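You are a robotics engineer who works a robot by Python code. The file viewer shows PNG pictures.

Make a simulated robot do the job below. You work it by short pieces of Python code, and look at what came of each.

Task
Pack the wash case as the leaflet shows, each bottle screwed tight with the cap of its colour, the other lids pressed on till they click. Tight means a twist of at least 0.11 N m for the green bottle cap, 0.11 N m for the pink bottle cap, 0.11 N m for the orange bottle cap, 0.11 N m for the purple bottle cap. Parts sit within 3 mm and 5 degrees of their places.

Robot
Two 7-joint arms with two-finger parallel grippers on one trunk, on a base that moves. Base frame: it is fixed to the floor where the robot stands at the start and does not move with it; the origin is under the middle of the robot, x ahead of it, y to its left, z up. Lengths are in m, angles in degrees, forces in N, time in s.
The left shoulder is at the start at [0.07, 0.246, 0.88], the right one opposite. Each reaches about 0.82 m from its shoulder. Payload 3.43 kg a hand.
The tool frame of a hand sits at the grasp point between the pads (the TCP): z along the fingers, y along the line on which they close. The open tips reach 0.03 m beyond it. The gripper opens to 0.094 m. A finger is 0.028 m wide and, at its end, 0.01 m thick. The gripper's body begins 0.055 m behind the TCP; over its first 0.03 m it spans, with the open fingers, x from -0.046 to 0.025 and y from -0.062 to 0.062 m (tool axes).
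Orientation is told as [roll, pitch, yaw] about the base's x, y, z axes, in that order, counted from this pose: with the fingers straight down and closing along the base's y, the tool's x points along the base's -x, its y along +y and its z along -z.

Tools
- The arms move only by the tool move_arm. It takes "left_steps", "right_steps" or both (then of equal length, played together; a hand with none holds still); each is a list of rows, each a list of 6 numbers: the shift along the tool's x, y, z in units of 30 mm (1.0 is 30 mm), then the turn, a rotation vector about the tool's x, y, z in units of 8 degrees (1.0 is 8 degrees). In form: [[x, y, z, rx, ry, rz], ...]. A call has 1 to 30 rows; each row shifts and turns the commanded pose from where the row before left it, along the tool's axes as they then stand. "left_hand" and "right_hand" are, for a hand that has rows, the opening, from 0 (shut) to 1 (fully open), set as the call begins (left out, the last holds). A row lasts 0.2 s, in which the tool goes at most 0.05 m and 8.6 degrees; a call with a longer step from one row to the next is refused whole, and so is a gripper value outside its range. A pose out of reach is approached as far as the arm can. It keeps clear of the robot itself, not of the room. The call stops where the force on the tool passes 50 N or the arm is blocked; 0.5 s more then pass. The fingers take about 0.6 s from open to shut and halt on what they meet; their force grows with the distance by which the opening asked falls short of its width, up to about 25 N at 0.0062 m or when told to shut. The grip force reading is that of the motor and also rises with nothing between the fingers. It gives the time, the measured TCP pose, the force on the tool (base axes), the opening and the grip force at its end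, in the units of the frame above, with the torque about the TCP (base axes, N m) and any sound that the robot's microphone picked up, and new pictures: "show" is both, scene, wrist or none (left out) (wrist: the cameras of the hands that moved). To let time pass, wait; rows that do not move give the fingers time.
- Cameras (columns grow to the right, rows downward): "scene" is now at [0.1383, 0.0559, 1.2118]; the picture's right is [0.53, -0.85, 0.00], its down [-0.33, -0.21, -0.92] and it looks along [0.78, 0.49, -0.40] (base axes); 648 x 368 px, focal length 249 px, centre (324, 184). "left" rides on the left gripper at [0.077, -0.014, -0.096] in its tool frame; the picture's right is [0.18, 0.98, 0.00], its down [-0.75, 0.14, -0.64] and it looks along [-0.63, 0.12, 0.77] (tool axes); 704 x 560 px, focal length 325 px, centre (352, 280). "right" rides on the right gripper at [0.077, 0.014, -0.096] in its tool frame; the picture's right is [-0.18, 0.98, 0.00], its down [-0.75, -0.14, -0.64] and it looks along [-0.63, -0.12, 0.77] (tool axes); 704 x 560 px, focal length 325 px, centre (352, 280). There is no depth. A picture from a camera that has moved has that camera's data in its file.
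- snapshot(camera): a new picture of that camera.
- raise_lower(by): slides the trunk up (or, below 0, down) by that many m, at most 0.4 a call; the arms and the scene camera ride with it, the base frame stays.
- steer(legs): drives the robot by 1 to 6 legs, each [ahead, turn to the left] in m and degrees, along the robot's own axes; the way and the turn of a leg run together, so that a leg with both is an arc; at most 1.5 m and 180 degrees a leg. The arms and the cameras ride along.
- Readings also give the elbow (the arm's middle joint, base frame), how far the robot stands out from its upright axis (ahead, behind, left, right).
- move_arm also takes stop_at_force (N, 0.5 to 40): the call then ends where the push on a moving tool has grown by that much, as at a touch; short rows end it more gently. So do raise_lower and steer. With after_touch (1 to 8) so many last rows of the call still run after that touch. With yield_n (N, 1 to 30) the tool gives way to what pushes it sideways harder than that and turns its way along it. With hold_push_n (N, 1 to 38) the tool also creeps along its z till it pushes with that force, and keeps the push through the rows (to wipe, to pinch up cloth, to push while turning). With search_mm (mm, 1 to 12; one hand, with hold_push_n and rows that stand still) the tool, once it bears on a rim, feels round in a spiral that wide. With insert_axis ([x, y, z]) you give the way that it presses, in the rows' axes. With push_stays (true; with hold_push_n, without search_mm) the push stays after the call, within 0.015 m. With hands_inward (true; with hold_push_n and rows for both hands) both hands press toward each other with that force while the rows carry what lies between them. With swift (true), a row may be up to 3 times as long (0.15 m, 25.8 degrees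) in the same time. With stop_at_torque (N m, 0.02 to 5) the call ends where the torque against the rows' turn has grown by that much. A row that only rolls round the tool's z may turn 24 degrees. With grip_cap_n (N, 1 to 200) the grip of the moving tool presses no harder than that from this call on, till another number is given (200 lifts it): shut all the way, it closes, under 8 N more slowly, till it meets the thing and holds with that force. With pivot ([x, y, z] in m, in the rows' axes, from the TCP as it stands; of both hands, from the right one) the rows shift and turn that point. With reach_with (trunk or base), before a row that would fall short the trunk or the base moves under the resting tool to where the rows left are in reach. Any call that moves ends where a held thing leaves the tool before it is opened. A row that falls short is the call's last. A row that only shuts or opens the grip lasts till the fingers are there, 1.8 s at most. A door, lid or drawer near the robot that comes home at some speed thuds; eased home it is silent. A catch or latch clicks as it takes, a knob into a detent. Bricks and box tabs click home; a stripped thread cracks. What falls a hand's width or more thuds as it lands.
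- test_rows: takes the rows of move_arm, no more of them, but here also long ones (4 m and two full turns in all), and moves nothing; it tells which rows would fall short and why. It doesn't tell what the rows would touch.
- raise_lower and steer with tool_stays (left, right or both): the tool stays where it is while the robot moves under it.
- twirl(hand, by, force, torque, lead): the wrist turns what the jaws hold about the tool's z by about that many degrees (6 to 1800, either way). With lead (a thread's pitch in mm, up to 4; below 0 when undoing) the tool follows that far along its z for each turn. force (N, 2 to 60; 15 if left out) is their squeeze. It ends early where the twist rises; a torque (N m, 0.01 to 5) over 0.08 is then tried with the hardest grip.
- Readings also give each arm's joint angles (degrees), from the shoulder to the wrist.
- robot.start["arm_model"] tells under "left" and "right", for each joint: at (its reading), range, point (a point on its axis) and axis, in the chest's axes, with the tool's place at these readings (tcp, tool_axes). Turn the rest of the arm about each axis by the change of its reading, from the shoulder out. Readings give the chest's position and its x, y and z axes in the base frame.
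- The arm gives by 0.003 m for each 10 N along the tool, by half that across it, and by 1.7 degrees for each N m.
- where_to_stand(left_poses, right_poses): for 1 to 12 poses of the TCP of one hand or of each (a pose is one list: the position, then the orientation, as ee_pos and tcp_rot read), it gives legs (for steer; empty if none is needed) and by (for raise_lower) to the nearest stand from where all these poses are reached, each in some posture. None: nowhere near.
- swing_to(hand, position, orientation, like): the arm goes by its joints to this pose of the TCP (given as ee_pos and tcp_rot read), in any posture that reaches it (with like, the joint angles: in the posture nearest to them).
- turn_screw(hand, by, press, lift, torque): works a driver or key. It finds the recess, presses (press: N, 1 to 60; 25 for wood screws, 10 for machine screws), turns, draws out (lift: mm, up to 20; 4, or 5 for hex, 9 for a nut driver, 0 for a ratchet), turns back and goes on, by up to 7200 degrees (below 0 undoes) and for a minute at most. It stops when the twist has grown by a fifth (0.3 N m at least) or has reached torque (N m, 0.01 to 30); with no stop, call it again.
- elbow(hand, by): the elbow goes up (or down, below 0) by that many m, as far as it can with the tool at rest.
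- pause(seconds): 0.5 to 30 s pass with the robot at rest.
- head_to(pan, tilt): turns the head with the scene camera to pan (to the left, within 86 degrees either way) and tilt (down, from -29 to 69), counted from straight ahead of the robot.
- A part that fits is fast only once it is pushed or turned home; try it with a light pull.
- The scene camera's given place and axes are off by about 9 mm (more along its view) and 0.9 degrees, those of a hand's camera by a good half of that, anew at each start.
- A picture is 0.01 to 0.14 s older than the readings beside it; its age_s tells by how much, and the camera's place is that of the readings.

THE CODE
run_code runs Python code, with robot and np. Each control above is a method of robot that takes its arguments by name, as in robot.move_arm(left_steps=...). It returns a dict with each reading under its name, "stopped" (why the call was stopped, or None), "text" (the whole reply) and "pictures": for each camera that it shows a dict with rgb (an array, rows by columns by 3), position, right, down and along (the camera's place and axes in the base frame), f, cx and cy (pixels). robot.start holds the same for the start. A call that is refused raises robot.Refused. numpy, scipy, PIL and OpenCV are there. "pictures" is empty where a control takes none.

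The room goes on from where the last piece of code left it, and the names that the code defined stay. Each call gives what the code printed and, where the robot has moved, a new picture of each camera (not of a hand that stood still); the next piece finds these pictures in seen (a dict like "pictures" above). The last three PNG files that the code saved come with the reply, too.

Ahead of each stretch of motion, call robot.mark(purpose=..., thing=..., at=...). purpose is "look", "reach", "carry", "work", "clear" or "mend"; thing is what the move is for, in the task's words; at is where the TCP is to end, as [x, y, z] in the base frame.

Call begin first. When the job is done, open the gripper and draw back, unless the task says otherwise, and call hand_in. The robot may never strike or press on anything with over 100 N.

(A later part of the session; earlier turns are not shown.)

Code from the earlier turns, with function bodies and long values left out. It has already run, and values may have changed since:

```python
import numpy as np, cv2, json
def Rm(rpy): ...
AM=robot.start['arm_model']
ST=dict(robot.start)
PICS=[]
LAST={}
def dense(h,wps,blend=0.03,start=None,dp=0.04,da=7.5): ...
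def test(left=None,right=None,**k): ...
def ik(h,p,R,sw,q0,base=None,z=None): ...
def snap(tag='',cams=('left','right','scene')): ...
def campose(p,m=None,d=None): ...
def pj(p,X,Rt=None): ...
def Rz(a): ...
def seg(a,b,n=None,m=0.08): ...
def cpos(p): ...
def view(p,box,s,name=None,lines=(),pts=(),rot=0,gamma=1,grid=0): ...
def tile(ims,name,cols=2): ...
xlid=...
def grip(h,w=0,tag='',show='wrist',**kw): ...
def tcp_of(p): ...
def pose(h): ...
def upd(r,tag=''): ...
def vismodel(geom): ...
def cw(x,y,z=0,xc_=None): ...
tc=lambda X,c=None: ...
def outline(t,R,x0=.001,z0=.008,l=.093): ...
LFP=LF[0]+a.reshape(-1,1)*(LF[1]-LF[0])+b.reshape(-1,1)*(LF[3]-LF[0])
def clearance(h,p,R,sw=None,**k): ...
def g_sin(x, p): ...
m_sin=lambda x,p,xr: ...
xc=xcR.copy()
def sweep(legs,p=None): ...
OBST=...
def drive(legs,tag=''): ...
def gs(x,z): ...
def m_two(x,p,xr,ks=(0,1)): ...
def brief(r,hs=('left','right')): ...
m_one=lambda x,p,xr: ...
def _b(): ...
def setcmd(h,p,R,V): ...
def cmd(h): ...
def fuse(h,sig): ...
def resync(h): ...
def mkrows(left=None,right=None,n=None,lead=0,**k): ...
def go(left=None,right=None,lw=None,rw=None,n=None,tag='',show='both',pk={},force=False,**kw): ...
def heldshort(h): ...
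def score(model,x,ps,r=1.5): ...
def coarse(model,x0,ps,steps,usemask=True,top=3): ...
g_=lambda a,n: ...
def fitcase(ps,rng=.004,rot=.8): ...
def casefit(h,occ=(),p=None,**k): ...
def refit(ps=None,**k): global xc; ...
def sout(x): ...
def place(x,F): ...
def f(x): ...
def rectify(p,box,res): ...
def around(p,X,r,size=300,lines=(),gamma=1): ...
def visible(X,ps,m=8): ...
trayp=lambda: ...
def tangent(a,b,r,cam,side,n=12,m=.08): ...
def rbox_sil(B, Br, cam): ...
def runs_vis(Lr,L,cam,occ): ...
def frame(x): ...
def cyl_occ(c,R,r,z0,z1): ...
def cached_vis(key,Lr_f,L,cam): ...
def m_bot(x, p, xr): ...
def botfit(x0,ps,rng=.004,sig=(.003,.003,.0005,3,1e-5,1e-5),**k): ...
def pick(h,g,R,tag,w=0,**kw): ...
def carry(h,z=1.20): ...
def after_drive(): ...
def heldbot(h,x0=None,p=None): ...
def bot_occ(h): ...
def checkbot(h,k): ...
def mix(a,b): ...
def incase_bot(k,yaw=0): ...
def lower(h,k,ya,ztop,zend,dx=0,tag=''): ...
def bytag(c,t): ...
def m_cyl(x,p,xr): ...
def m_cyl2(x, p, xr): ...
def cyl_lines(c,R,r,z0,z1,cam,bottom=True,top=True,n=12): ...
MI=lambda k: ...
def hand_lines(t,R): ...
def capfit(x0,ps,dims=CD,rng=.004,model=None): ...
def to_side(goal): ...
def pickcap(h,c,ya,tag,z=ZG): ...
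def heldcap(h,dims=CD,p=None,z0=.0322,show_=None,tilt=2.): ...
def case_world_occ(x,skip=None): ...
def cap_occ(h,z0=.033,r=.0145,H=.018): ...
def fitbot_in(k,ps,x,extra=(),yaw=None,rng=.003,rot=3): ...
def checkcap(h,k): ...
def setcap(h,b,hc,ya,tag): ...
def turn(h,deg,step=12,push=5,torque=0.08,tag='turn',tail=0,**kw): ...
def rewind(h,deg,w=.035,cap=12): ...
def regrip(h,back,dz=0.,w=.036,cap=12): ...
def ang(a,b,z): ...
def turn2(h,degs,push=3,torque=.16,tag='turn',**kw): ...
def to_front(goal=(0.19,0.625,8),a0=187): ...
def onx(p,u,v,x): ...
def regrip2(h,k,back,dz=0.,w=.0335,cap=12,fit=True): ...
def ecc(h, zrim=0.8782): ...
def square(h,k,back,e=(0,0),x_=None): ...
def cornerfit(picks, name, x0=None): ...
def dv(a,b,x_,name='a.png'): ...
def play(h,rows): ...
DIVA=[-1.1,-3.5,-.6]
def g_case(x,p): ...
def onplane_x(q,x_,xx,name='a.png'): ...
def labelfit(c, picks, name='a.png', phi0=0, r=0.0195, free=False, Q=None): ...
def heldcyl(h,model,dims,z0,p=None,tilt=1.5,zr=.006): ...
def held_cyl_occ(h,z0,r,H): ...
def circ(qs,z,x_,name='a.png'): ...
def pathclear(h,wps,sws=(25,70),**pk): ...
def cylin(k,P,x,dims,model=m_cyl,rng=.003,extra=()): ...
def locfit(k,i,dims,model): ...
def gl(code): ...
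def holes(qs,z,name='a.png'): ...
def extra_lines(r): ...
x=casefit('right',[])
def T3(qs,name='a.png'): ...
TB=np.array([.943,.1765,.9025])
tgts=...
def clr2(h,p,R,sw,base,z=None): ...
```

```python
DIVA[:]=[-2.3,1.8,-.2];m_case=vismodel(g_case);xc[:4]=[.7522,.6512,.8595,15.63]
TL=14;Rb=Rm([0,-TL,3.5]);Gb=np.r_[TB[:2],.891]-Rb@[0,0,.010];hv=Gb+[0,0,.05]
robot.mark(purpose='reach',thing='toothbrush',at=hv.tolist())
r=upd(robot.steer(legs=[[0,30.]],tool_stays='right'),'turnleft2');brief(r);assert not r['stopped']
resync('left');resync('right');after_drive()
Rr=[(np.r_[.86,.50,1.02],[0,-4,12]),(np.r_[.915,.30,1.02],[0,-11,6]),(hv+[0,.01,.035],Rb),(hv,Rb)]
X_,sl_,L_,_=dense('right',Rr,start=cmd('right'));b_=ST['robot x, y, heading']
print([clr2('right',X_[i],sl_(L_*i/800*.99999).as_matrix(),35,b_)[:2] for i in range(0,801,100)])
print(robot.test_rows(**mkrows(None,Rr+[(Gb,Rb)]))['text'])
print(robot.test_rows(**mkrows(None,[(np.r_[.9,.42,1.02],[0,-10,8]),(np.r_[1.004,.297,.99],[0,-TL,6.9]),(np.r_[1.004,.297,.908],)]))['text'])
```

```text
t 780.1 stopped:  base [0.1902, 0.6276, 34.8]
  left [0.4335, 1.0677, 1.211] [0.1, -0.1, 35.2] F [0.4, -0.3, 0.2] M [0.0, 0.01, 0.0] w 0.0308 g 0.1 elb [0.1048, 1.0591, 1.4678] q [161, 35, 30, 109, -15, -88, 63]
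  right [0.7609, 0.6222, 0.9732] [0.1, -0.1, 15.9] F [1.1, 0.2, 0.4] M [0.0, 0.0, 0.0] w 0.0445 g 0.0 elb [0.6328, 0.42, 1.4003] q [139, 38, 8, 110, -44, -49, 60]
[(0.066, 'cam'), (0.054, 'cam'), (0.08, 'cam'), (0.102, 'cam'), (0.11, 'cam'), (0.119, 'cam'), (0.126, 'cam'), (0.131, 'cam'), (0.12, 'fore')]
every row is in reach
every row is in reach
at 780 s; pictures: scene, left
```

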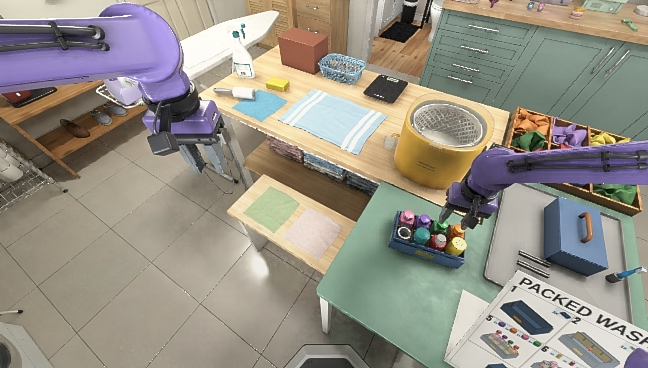

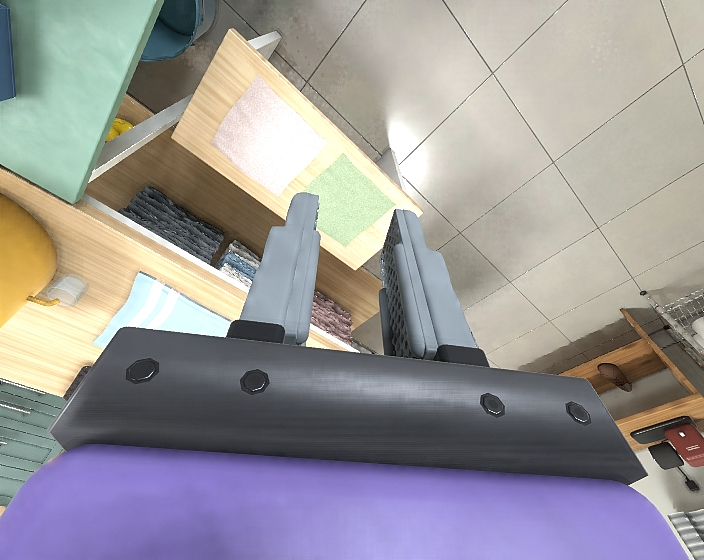

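```python
Rr[0]=(np.r_[.865,.53,1.02],[0,-4,12])
r=go(right=Rr,rw=.028,tag='prebrush');assert not r['stopped']
P=LAST['right']
def brush_lines(c,R):
    # c: top of the head on the axis; R: x towards the bristles, z up
    def bx(lo,hi): return [np.array([c+R@np.where([(i>>k)&1 for k in range(3)],hi,lo),c+R@np.where([(j>>k)&1 for k in range(3)],hi,lo)]) for i in range(8) for j in range(i) if bin(i^j).count('1')==1]
    return bx([-.002,-.005,-.0235],[.002,.005,0])+bx([.002,-.004,-.021],[.011,.004,-.001])+[circ(c+R@[0,0,-z],R,.0061) for z in(.045,.097)]
tile([around(P,np.r_[TB[:2],.865],.05,900,[pj(P,l) for l in brush_lines(TB,Rz(183.5))],gamma=1.)],'a.png')
```

```text
t 784.2 stopped:  base [0.1902, 0.6276, 34.8]
  right [0.9401, 0.1756, 0.9506] [-0.1, -14.1, 3.4] F [-0.7, -1.3, -0.3] M [0.04, -0.02, 0.0] w 0.0285 g 0.0 elb [0.6059, 0.2813, 1.276] q [136, 74, -13, 48, -15, -56, -9]
at 784 s; pictures: scene, right, a.png
```

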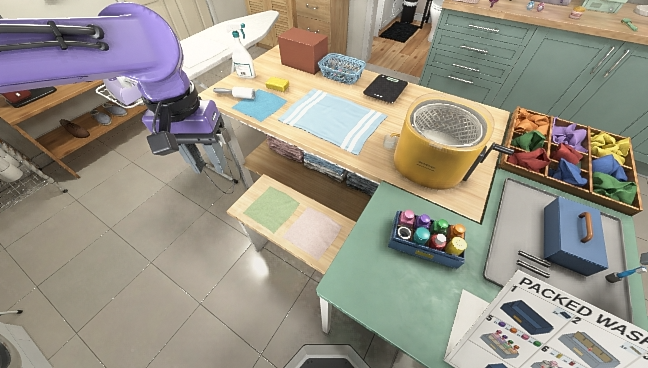

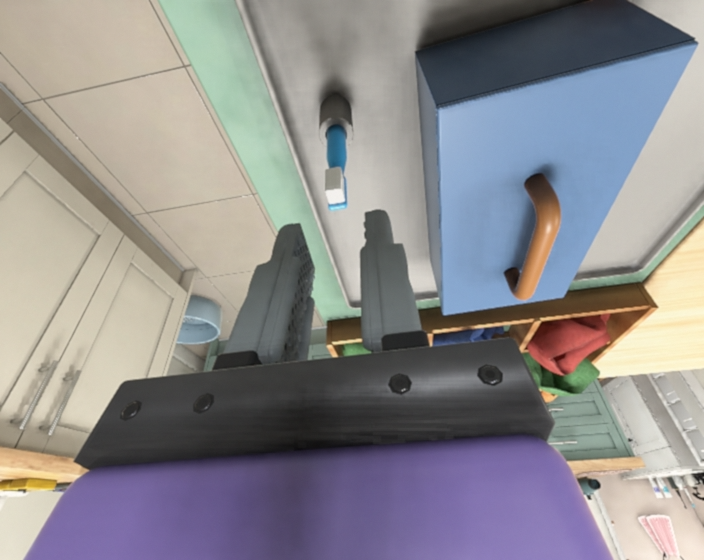

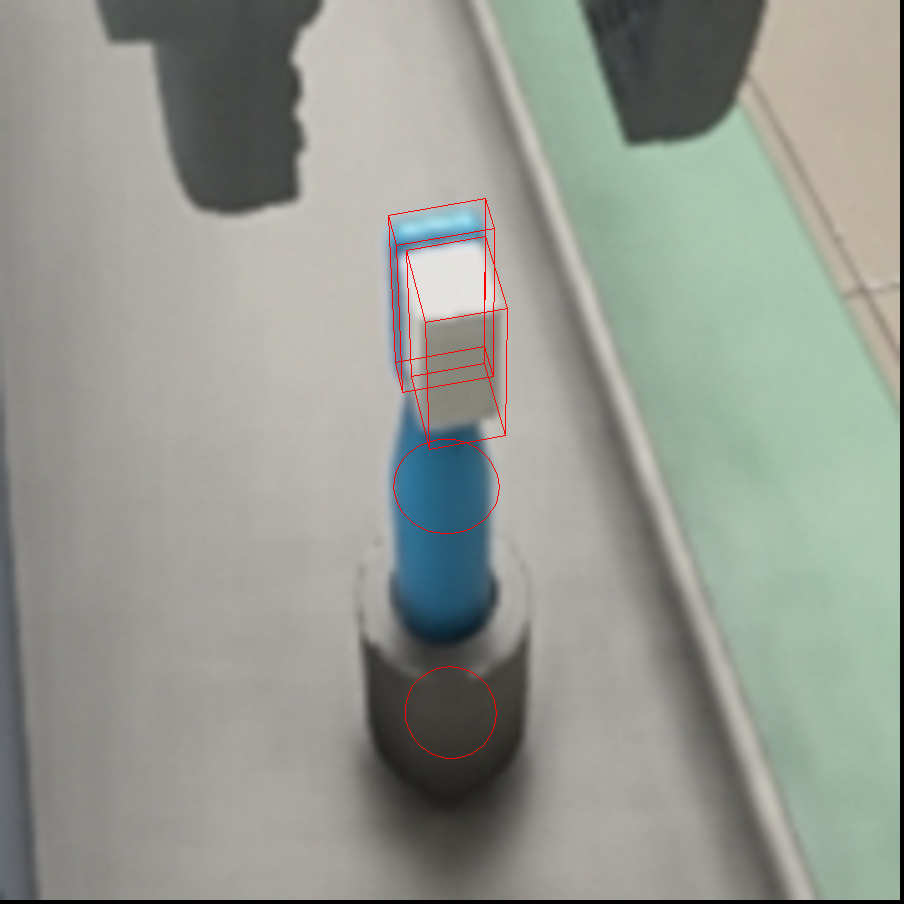

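```python
TB=TB+[0,.0004,0];Gb=np.r_[TB[:2],.891]-Rb@[0,0,.010]
robot.mark(purpose='reach',thing='toothbrush',at=Gb.tolist())
r=go(right=[(Gb,Rb)],tag='atbrush',show='wrist',pk=dict(dp=.008),stop_at_force=4);assert not r['stopped']
r=grip('right',0,'gripbrush')
P=LAST['right'];t,R=tcp_of(P);BH=(R.T@(TB-t),R.T@Rz(183.5));print('top in hand',BH[0]*1e3)
tile([around(P,np.r_[TB[:2],.865],.045,900,[pj(P,l) for l in brush_lines(TB,Rz(183.5))],gamma=.9)],'a.png')
```

```text
t 786.8 stopped:  base [0.1902, 0.6276, 34.8]
  right [0.9394, 0.1778, 0.9015] [-0.1, -14.1, 3.4] F [-0.5, 0.7, 0.4] M [0.0, -0.02, 0.03] w 0.0285 g 0.1 elb [0.6216, 0.2954, 1.2416] q [108, 74, 7, 42, -7, -52, -16]
t 787.4 stopped:  base [0.1902, 0.6276, 34.8]
  right [0.9395, 0.1778, 0.9014] [-0.1, -14.0, 3.4] F [-0.2, -0.2, 1.2] M [-0.03, 0.06, 0.0] w 0.0093 g 25.1 elb [0.6224, 0.2924, 1.2444] q [108, 74, 7, 41, -7, -52, -16]
  extra {'right_mean force': [-0.09, 0.17, 0.26]}
top in hand [-4.0073 -0.7722 -0.5773]
at 787 s; pictures: scene, right, a.png
```

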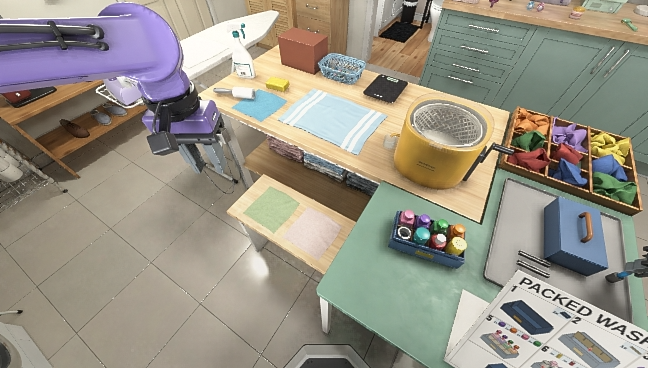

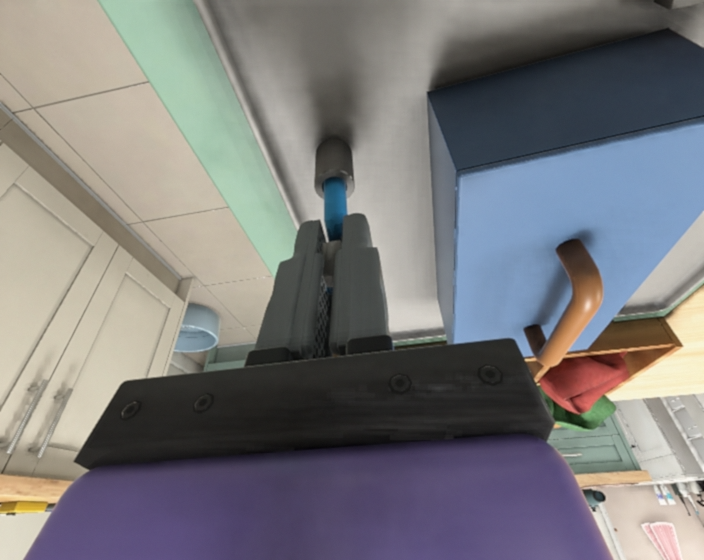

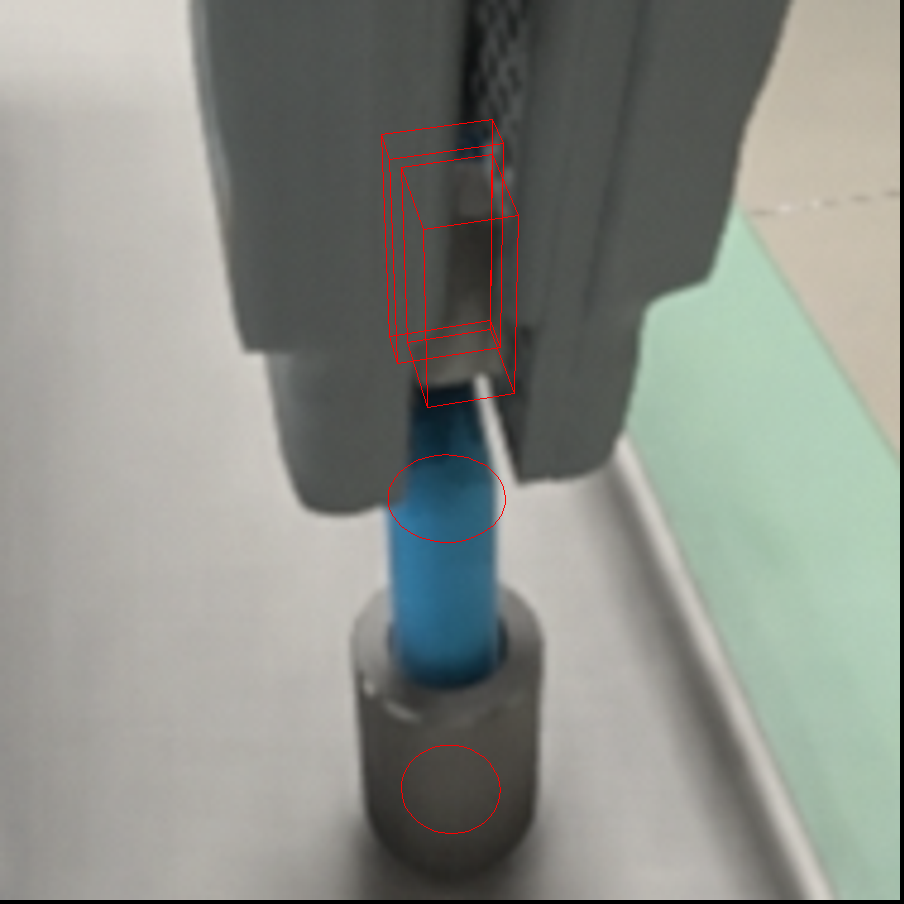

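```python
t,R=cmd('right');robot.mark(purpose='carry',thing='toothbrush',at=(t+[0,0,.04]).tolist())
r=go(right=[(t+[0,0,.04],R)],tag='liftbrush',show='wrist',pk=dict(dp=.008),stop_at_force=6);assert not r['stopped']
P=LAST['right'];t,R=tcp_of(P);BH=(BH[0]*[1,0,1],BH[1]);c=t+R@BH[0]
tile([around(P,c-[0,0,.06],.055,900,[pj(P,l) for l in brush_lines(c,R@BH[1])],gamma=.9)],'a.png')
```

```text
t 789.8 stopped:  base [0.1902, 0.6276, 34.8]
  right [0.9399, 0.1765, 0.9398] [-0.1, -14.0, 3.4] F [-0.4, -0.1, 0.6] M [0.0, -0.01, 0.01] w 0.0093 g 25.2 elb [0.6108, 0.2801, 1.2717] q [131, 75, -9, 47, -15, -55, -10]
at 790 s; pictures: scene, right, a.png
```

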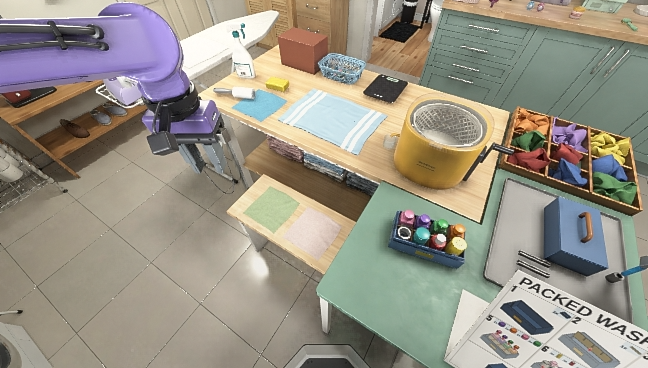

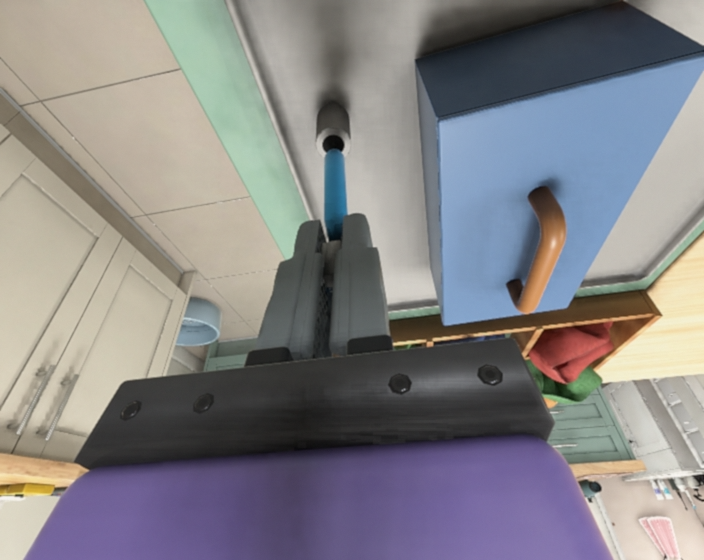

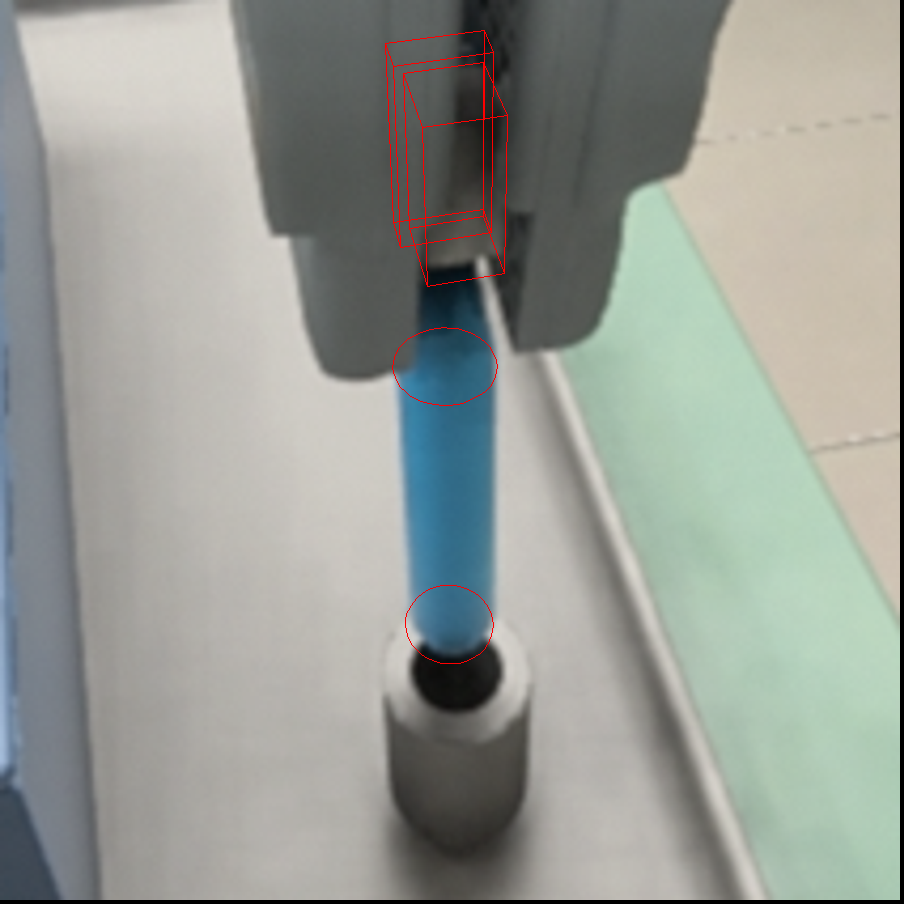

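```python
import inspect
print(xc, x, xlid)
print(BH)
print(pose('right'), pose('left'))
```

```text
[ 0.7522  0.6512  0.8595 15.63    0.1005  0.1966  0.0936  0.1904  0.1085  0.2062  0.0104  0.0594  0.0565] [ 0.7528  0.6513  0.8595 15.6214  0.1005  0.1966  0.0936  0.1904  0.1085  0.2062  0.0104  0.0594  0.0565] [1.0091 0.2954 0.8763 6.8868 0.2036 0.1076 0.0707]
(array([-0.004 , -0.    , -0.0006]), array([[ 0.9704, -0.0017, -0.2413],
       [-0.0019, -1.    , -0.0005],
       [-0.2413,  0.0009, -0.9704]]))
(array([0.9404, 0.1769, 0.9401]), array([[-0.9686, -0.0598,  0.2415],
       [-0.0582,  0.9982,  0.0137],
       [-0.2419, -0.0008, -0.9703]])) (array([0.4336, 1.0675, 1.211 ]), array([[-0.8181, -0.575 ,  0.0029],
       [-0.575 ,  0.8181,  0.002 ],
       [-0.0035,  0.    , -1.    ]]))
at 790 s; pictures: none, as the robot has not moved
```

```python
snap('brushheld')
t,R=pose('right')
P=LAST['right']
L=brush_lines(t+R@BH[0],R@BH[1])
a=view(P,(0,0,704,560),1.3,None,L,rot=180)
S=LAST['scene']
b=view(S,(0,0,648,368),1.6,None,L)
a.save('a.png');b.save('b.png')
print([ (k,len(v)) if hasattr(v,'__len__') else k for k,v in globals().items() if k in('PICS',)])
print(sorted(set(p.get('tag','') for p in PICS))[:400])
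```

```text
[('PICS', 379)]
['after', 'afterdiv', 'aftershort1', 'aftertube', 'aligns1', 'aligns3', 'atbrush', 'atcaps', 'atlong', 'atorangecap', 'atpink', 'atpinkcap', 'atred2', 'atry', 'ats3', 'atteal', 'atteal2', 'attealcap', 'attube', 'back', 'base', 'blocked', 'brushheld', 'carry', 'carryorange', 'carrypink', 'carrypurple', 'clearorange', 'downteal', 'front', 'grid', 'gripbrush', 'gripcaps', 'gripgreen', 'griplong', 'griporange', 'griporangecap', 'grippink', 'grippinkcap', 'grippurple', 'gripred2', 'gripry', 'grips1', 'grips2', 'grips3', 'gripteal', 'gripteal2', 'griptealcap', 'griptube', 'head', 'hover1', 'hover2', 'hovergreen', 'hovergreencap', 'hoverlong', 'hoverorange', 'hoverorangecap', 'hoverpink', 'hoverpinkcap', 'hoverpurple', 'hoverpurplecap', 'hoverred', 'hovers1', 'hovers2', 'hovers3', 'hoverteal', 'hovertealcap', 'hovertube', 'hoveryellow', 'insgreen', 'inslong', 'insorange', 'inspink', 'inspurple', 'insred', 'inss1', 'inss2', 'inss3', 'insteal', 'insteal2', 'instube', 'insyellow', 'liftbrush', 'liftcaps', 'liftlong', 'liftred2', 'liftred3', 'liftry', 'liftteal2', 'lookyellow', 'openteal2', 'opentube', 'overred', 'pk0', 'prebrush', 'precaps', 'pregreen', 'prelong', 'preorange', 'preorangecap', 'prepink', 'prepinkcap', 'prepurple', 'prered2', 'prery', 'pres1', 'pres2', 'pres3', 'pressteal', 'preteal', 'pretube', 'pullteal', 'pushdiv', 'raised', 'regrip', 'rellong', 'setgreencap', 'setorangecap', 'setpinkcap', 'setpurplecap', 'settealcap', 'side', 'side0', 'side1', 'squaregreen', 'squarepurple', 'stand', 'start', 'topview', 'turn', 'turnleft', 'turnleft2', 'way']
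at 790 s; pictures: a.png, b.png
```

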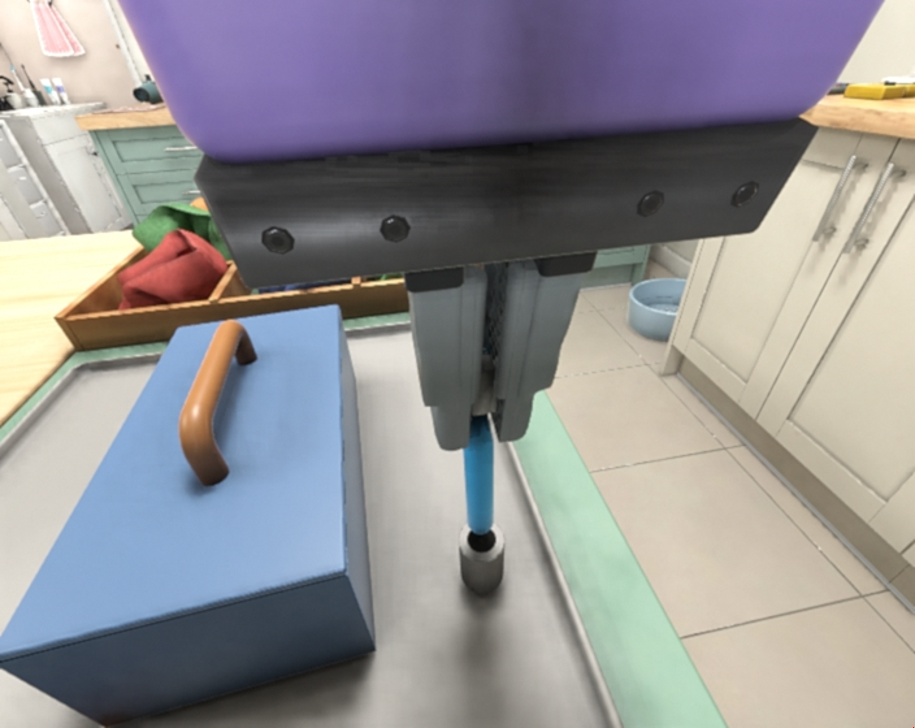

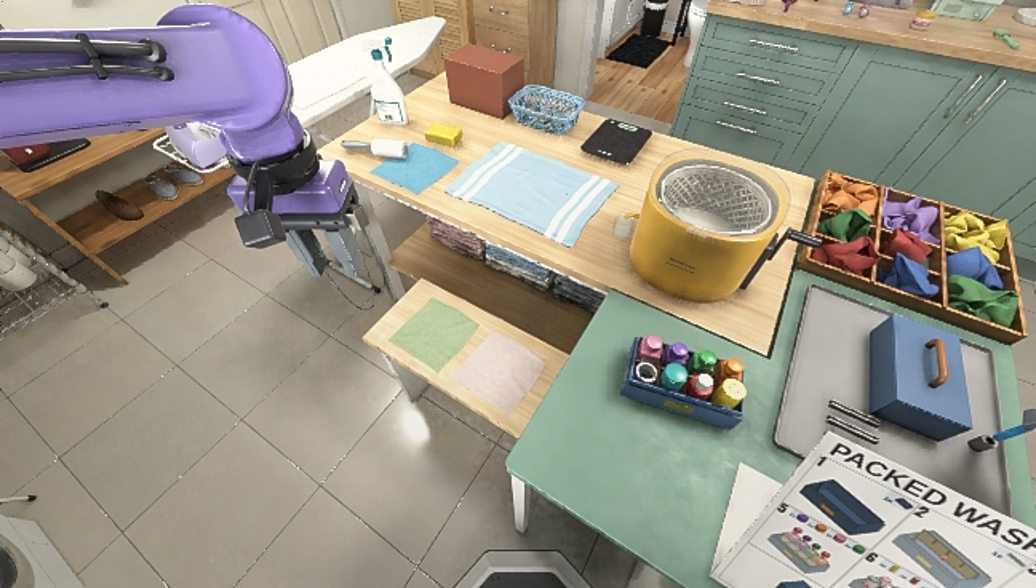

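```python
import os
print(sorted(os.listdir('.'))[:200])
for p in PICS[:40]: print(p['id'],p['cam'],p['tag'],round(p['t'],1),np.round(cpos(p),2))
```

```text
['.link', '.mark', '.new', '.shown', 'a.png', 'b.png', 'c.png', 'now.json', 'pics', 'printed.txt']
0 scene start 0.0 [0.14 0.06 1.22]
1 right start 0.0 [0.27 0.05 1.19]
2 left start 0.0 [0.28 0.45 1.25]
3 scene side0 17.1 [ 0.85 -0.16  1.53]
4 scene side0 18.4 [ 0.91 -0.15  1.5 ]
5 left side0 18.4 [ 0.45 -0.04  1.58]
6 right side0 18.4 [ 0.85 -0.02  1.52]
7 scene side1 24.1 [ 0.98 -0.08  1.5 ]
8 left side1 24.1 [0.52 0.04 1.58]
9 right side1 24.1 [0.92 0.05 1.52]
10 scene hover1 26.4 [ 0.98 -0.08  1.5 ]
11 right hover1 26.4 [0.98 0.09 1.41]
12 left hover1 26.4 [0.62 0.09 1.48]
13 left hover2 34.5 [0.81 0.19 1.25]
14 right hover2 34.5 [1.06 0.18 1.2 ]
15 scene hover2 34.5 [ 0.98 -0.08  1.5 ]
16 scene raised 5 [0.14 0.05 1.53]
17 left raised 5 [0.28 0.45 1.58]
18 right raised 5 [0.27 0.05 1.52]
19 scene prelong 36.8 [ 0.98 -0.08  1.5 ]
20 left prelong 36.8 [0.8  0.28 1.02]
21 left atlong 38.0 [0.8  0.28 0.96]
22 left griplong 38.6 [0.8  0.28 0.96]
23 scene liftlong 41.6 [ 0.98 -0.08  1.5 ]
24 left liftlong 41.6 [0.8  0.28 1.03]
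25 scene turn 45.7 [ 0.94 -0.09  1.5 ]
26 scene pres3 48.2 [ 0.95 -0.09  1.5 ]
27 right pres3 48.2 [0.86 0.3  1.03]
28 right ats3 49.3 [0.86 0.3  0.97]
29 right grips3 49.9 [0.86 0.3  0.96]
30 scene carry 52.9 [ 0.95 -0.09  1.5 ]
31 right carry 52.9 [1.06 0.17 1.27]
32 scene way 66.5 [0.11 0.53 1.5 ]
33 scene front 71.3 [0.33 0.64 1.5 ]
34 left front 71.3 [0.53 0.87 1.26]
35 right front 71.3 [0.58 0.49 1.27]
36 scene front 71.3 [0.33 0.64 1.5 ]
37 scene hoverlong 74.6 [0.34 0.64 1.5 ]
38 left hoverlong 74.6 [0.72 0.71 1.02]
39 right hoverlong 74.6 [0.58 0.49 1.27]
at 790 s; pictures: none, as the robot has not moved
```

```python
tile([view(PICS[i],(0,0,PICS[i]['rgb'].shape[1],PICS[i]['rgb'].shape[0]),1.0,rot=0 if PICS[i]['cam']=='scene' else 180) for i in (0,1,2,16)],'a.png',2)
print([(p['id'],p['cam'],p['tag']) for p in PICS if p['tag'] in('head','base','blocked','topview','back','side')])
```

```text
[(54, 'left', 'blocked'), (55, 'right', 'blocked'), (56, 'scene', 'blocked'), (58, 'scene', 'base'), (59, 'scene', 'head'), (61, 'scene', 'side'), (62, 'left', 'side'), (63, 'right', 'side'), (64, 'scene', 'side'), (92, 'scene', 'side'), (93, 'left', 'side'), (94, 'right', 'side'), (95, 'scene', 'side'), (125, 'scene', 'side'), (157, 'scene', 'side'), (195, 'left', 'back'), (210, 'right', 'back'), (214, 'right', 'back'), (223, 'scene', 'side'), (250, 'left', 'back'), (254, 'left', 'back'), (269, 'right', 'back'), (273, 'right', 'back'), (313, 'scene', 'side'), (365, 'scene', 'topview'), (366, 'right', 'topview')]
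at 790 s; pictures: a.png
```

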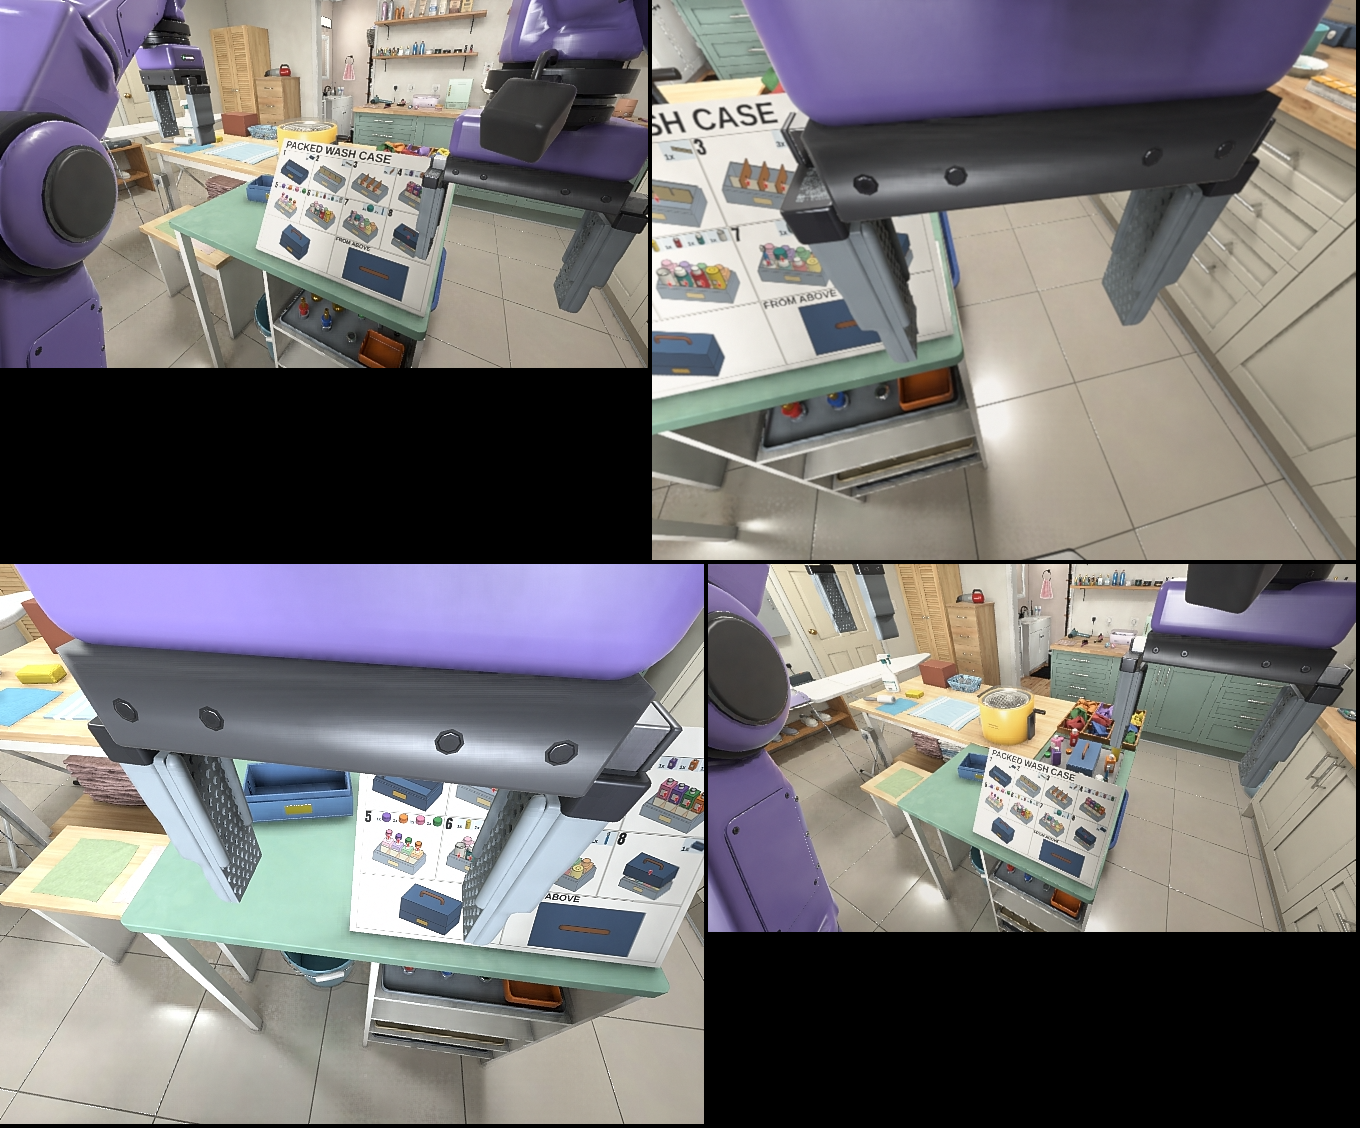

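```python
X7=np.array([0.575,0.235,0.935])
out=[]
for p in PICS:
    c=(X7-cpos(p))@campose(p)[0];u,v=pj(p,X7);H,W=p['rgb'].shape[:2]
    if c[2]>0.03 and 10<u<W-10 and 10<v<H-10 and cpos(p)[0]<0.6: out.append((c[2]/p['f'],p['id']))
out.sort();print(out[:16])
tile([around(PICS[i],X7,0.11,330) for _,i in out[:12]],'a.png',4)
```

```text
[(np.float64(0.0008036398706461262), 52), (np.float64(0.0008073753113099988), 39), (np.float64(0.0008079283554489117), 35), (np.float64(0.0008083782363979255), 42), (np.float64(0.0008107633698300872), 90), (np.float64(0.0008124477726272429), 82), (np.float64(0.000824557617748863), 75), (np.float64(0.0008458373373115856), 221), (np.float64(0.0008617623300803191), 177), (np.float64(0.0008666769408208292), 191), (np.float64(0.0008754948185928556), 140), (np.float64(0.0008827658805200771), 111), (np.float64(0.000884930032810066), 118), (np.float64(0.0008852362630524151), 123), (np.float64(0.0009239588224097732), 242), (np.float64(0.0010334922155120585), 155)]
at 790 s; pictures: a.png
```

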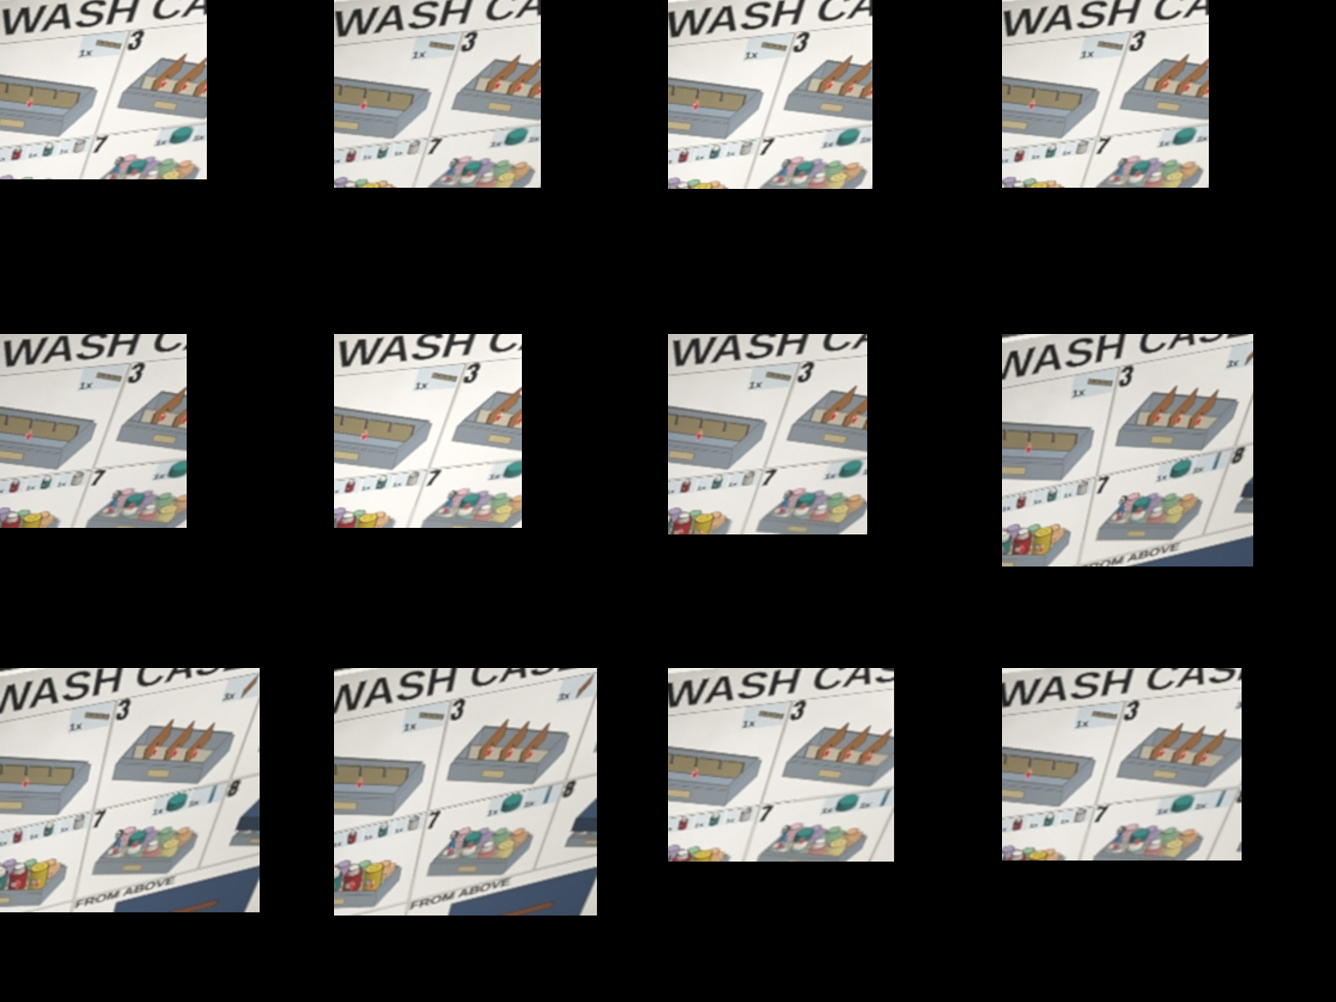

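```python
X7=np.array([0.555,0.235,0.915])
ims=[]
for i in (221,177,191,111,242,155):
    p=PICS[i];uv=pj(p,np.array([0.575,0.235,0.935]));u,v=uv.round().astype(int)
    ims.append(view(p,(u-75,v-55,u+5,v+15),5.5,rot=180))
tile(ims,'a.png',3)
tile([view(PICS[2],(0,180,130,330),5,rot=180),view(PICS[2],(30,40,340,200),3,rot=180)],'b.png',1)
```

```text
at 790 s; pictures: a.png, b.png
```

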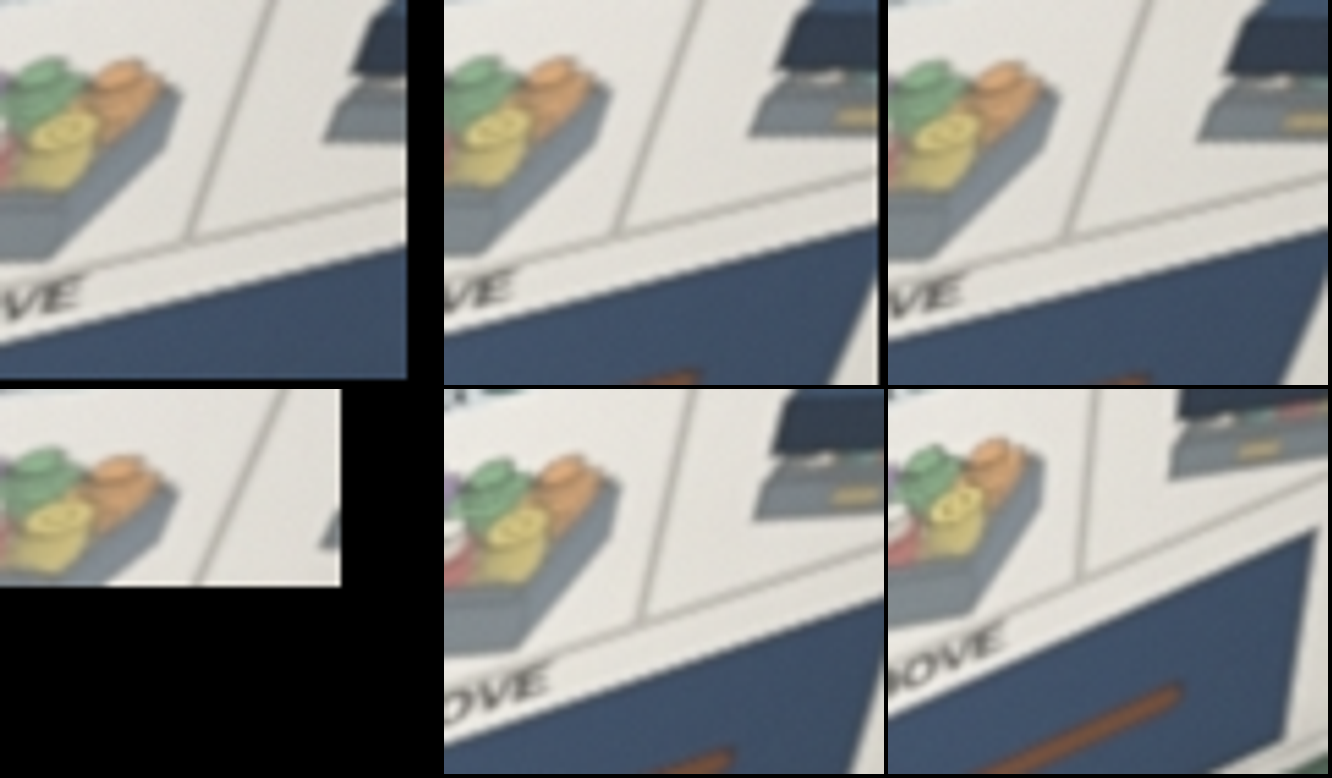

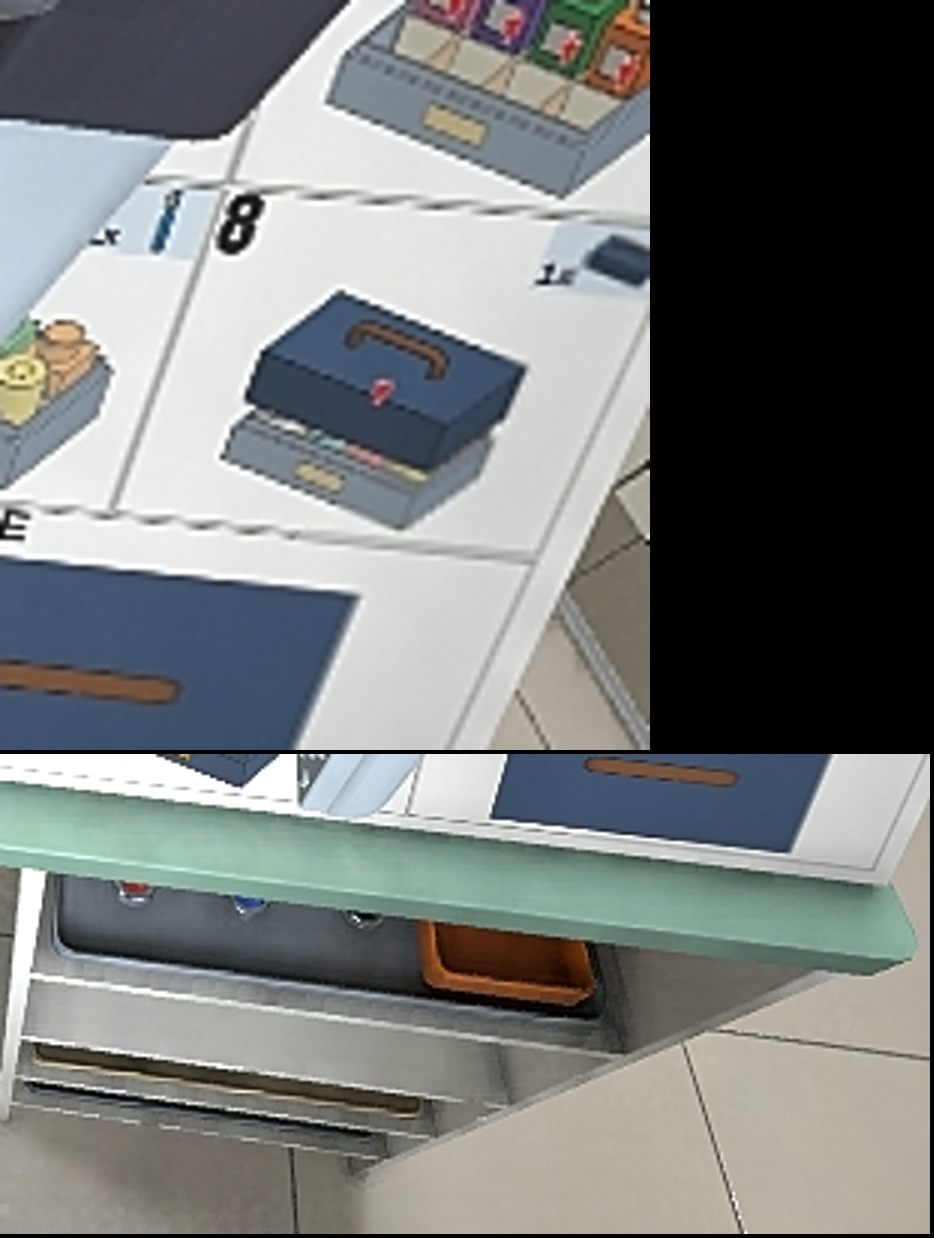

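```python
ims=[]
for i in (221,177,191,111,242,155):
    p=PICS[i];uv=pj(p,np.array([0.575,0.235,0.935]));u,v=uv.round().astype(int)
    ims.append(view(p,(u+10,v-45,u+70,v+15),7,rot=180))
tile(ims,'a.png',3)
```

```text
at 790 s; pictures: a.png
```

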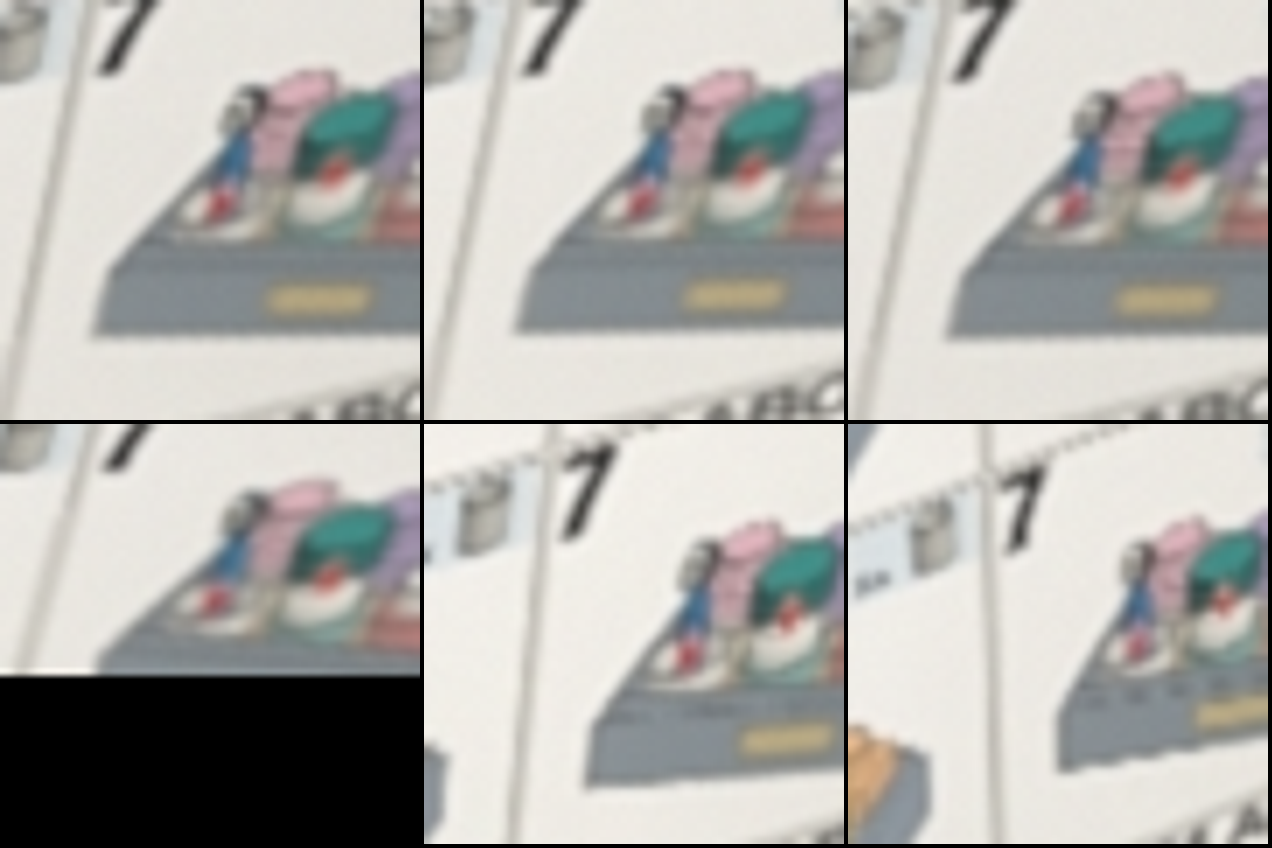

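```python
Rt_=Rm([0,-14,15.63])
def tcp_for_foot(F,R): 
    return F+0.097*(R@BH[1])[:,2]-R@BH[0]
F=cw(-0.0245,0.0714,0.014)
pt=tcp_for_foot(F,Rt_);print(pt,(Rt_@BH[1]).round(3))
t0=cmd('right')[0]
W=[(np.r_[t0[:2],1.0],Rb),((0.87,0.40,1.03),Rm([0,-14,8])),((0.81,0.64,1.03),Rm([0,-14,14])),(pt+[0.004,-0.004,0.045],Rt_),(pt,Rt_)]
test(right=W,dp=0.03,blend=0.04)
pathclear('right',W,dp=0.03,blend=0.04)
X,sl,L,_=dense('right',W,start=cmd('right'),dp=0.03,blend=0.04);print(L);print(X[::40].round(3))
print(ST['right_elbow'] if 'right_elbow' in ST else list(ST.keys()))
```

```text
[0.7057 0.7123 0.969 ] [[-0.963  0.271 -0.   ]
 [-0.271 -0.963 -0.001]
 [-0.001 -0.     1.   ]]
every row is in reach
[(0.081, 'fore'), (0.127, 'cam'), (0.107, 'cam'), (0.09, 'cam'), (0.074, 'cam'), (0.061, 'cam'), (0.09, 'cam'), (0.121, 'cam'), (0.117, 'fore')]
23.668379184955118
[[0.94  0.177 0.941]
 [0.94  0.178 0.975]
 [0.935 0.191 0.998]
 [0.926 0.222 1.006]
 [0.915 0.255 1.011]
 [0.905 0.289 1.015]
 [0.894 0.322 1.02 ]
 [0.884 0.356 1.024]
 [0.873 0.39  1.028]
 [0.864 0.424 1.03 ]
 [0.855 0.458 1.03 ]
 [0.847 0.493 1.03 ]
 [0.838 0.527 1.03 ]
 [0.83  0.562 1.03 ]
 [0.821 0.596 1.03 ]
 [0.81  0.629 1.029]
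 [0.788 0.654 1.027]
 [0.76  0.674 1.022]
 [0.731 0.694 1.017]
 [0.712 0.707 1.001]
 [0.706 0.712 0.969]]
[0.6108, 0.2801, 1.2717]
at 790 s; pictures: scene
```

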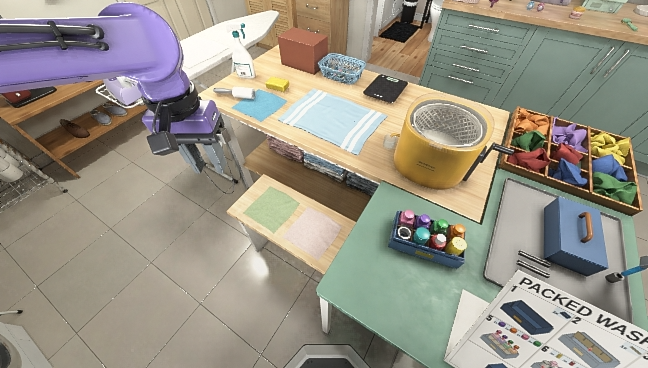

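```python
robot.mark(purpose='carry',thing='toothbrush',at=[float(v) for v in pt-[0,0,0.064]])
r=go(right=W,tag='hoverbrush',pk=dict(dp=0.028,blend=0.04));extra_lines(r)
t,R=pose('right');P=LAST['right']
L=[pj(P,l) for l in brush_lines(t+R@BH[0],R@BH[1])]
a=view(P,(230,130,450,400),4,None,L,rot=180);b=view(P,(230,130,450,400),4,None,rot=180);tile([a,b],'a.png')
```

```text
t 795.6 stopped:  base [0.1902, 0.6276, 34.8]
  right [0.7043, 0.7126, 0.9713] [0.3, -14.0, 15.4] F [-1.7, -0.3, -0.8] M [-0.01, 0.01, 0.01] w 0.0093 g 24.6 elb [0.5272, 0.6208, 1.4516] q [142, -9, 2, 119, 3, -11, 30]
[]
at 796 s; pictures: scene, right, a.png
```

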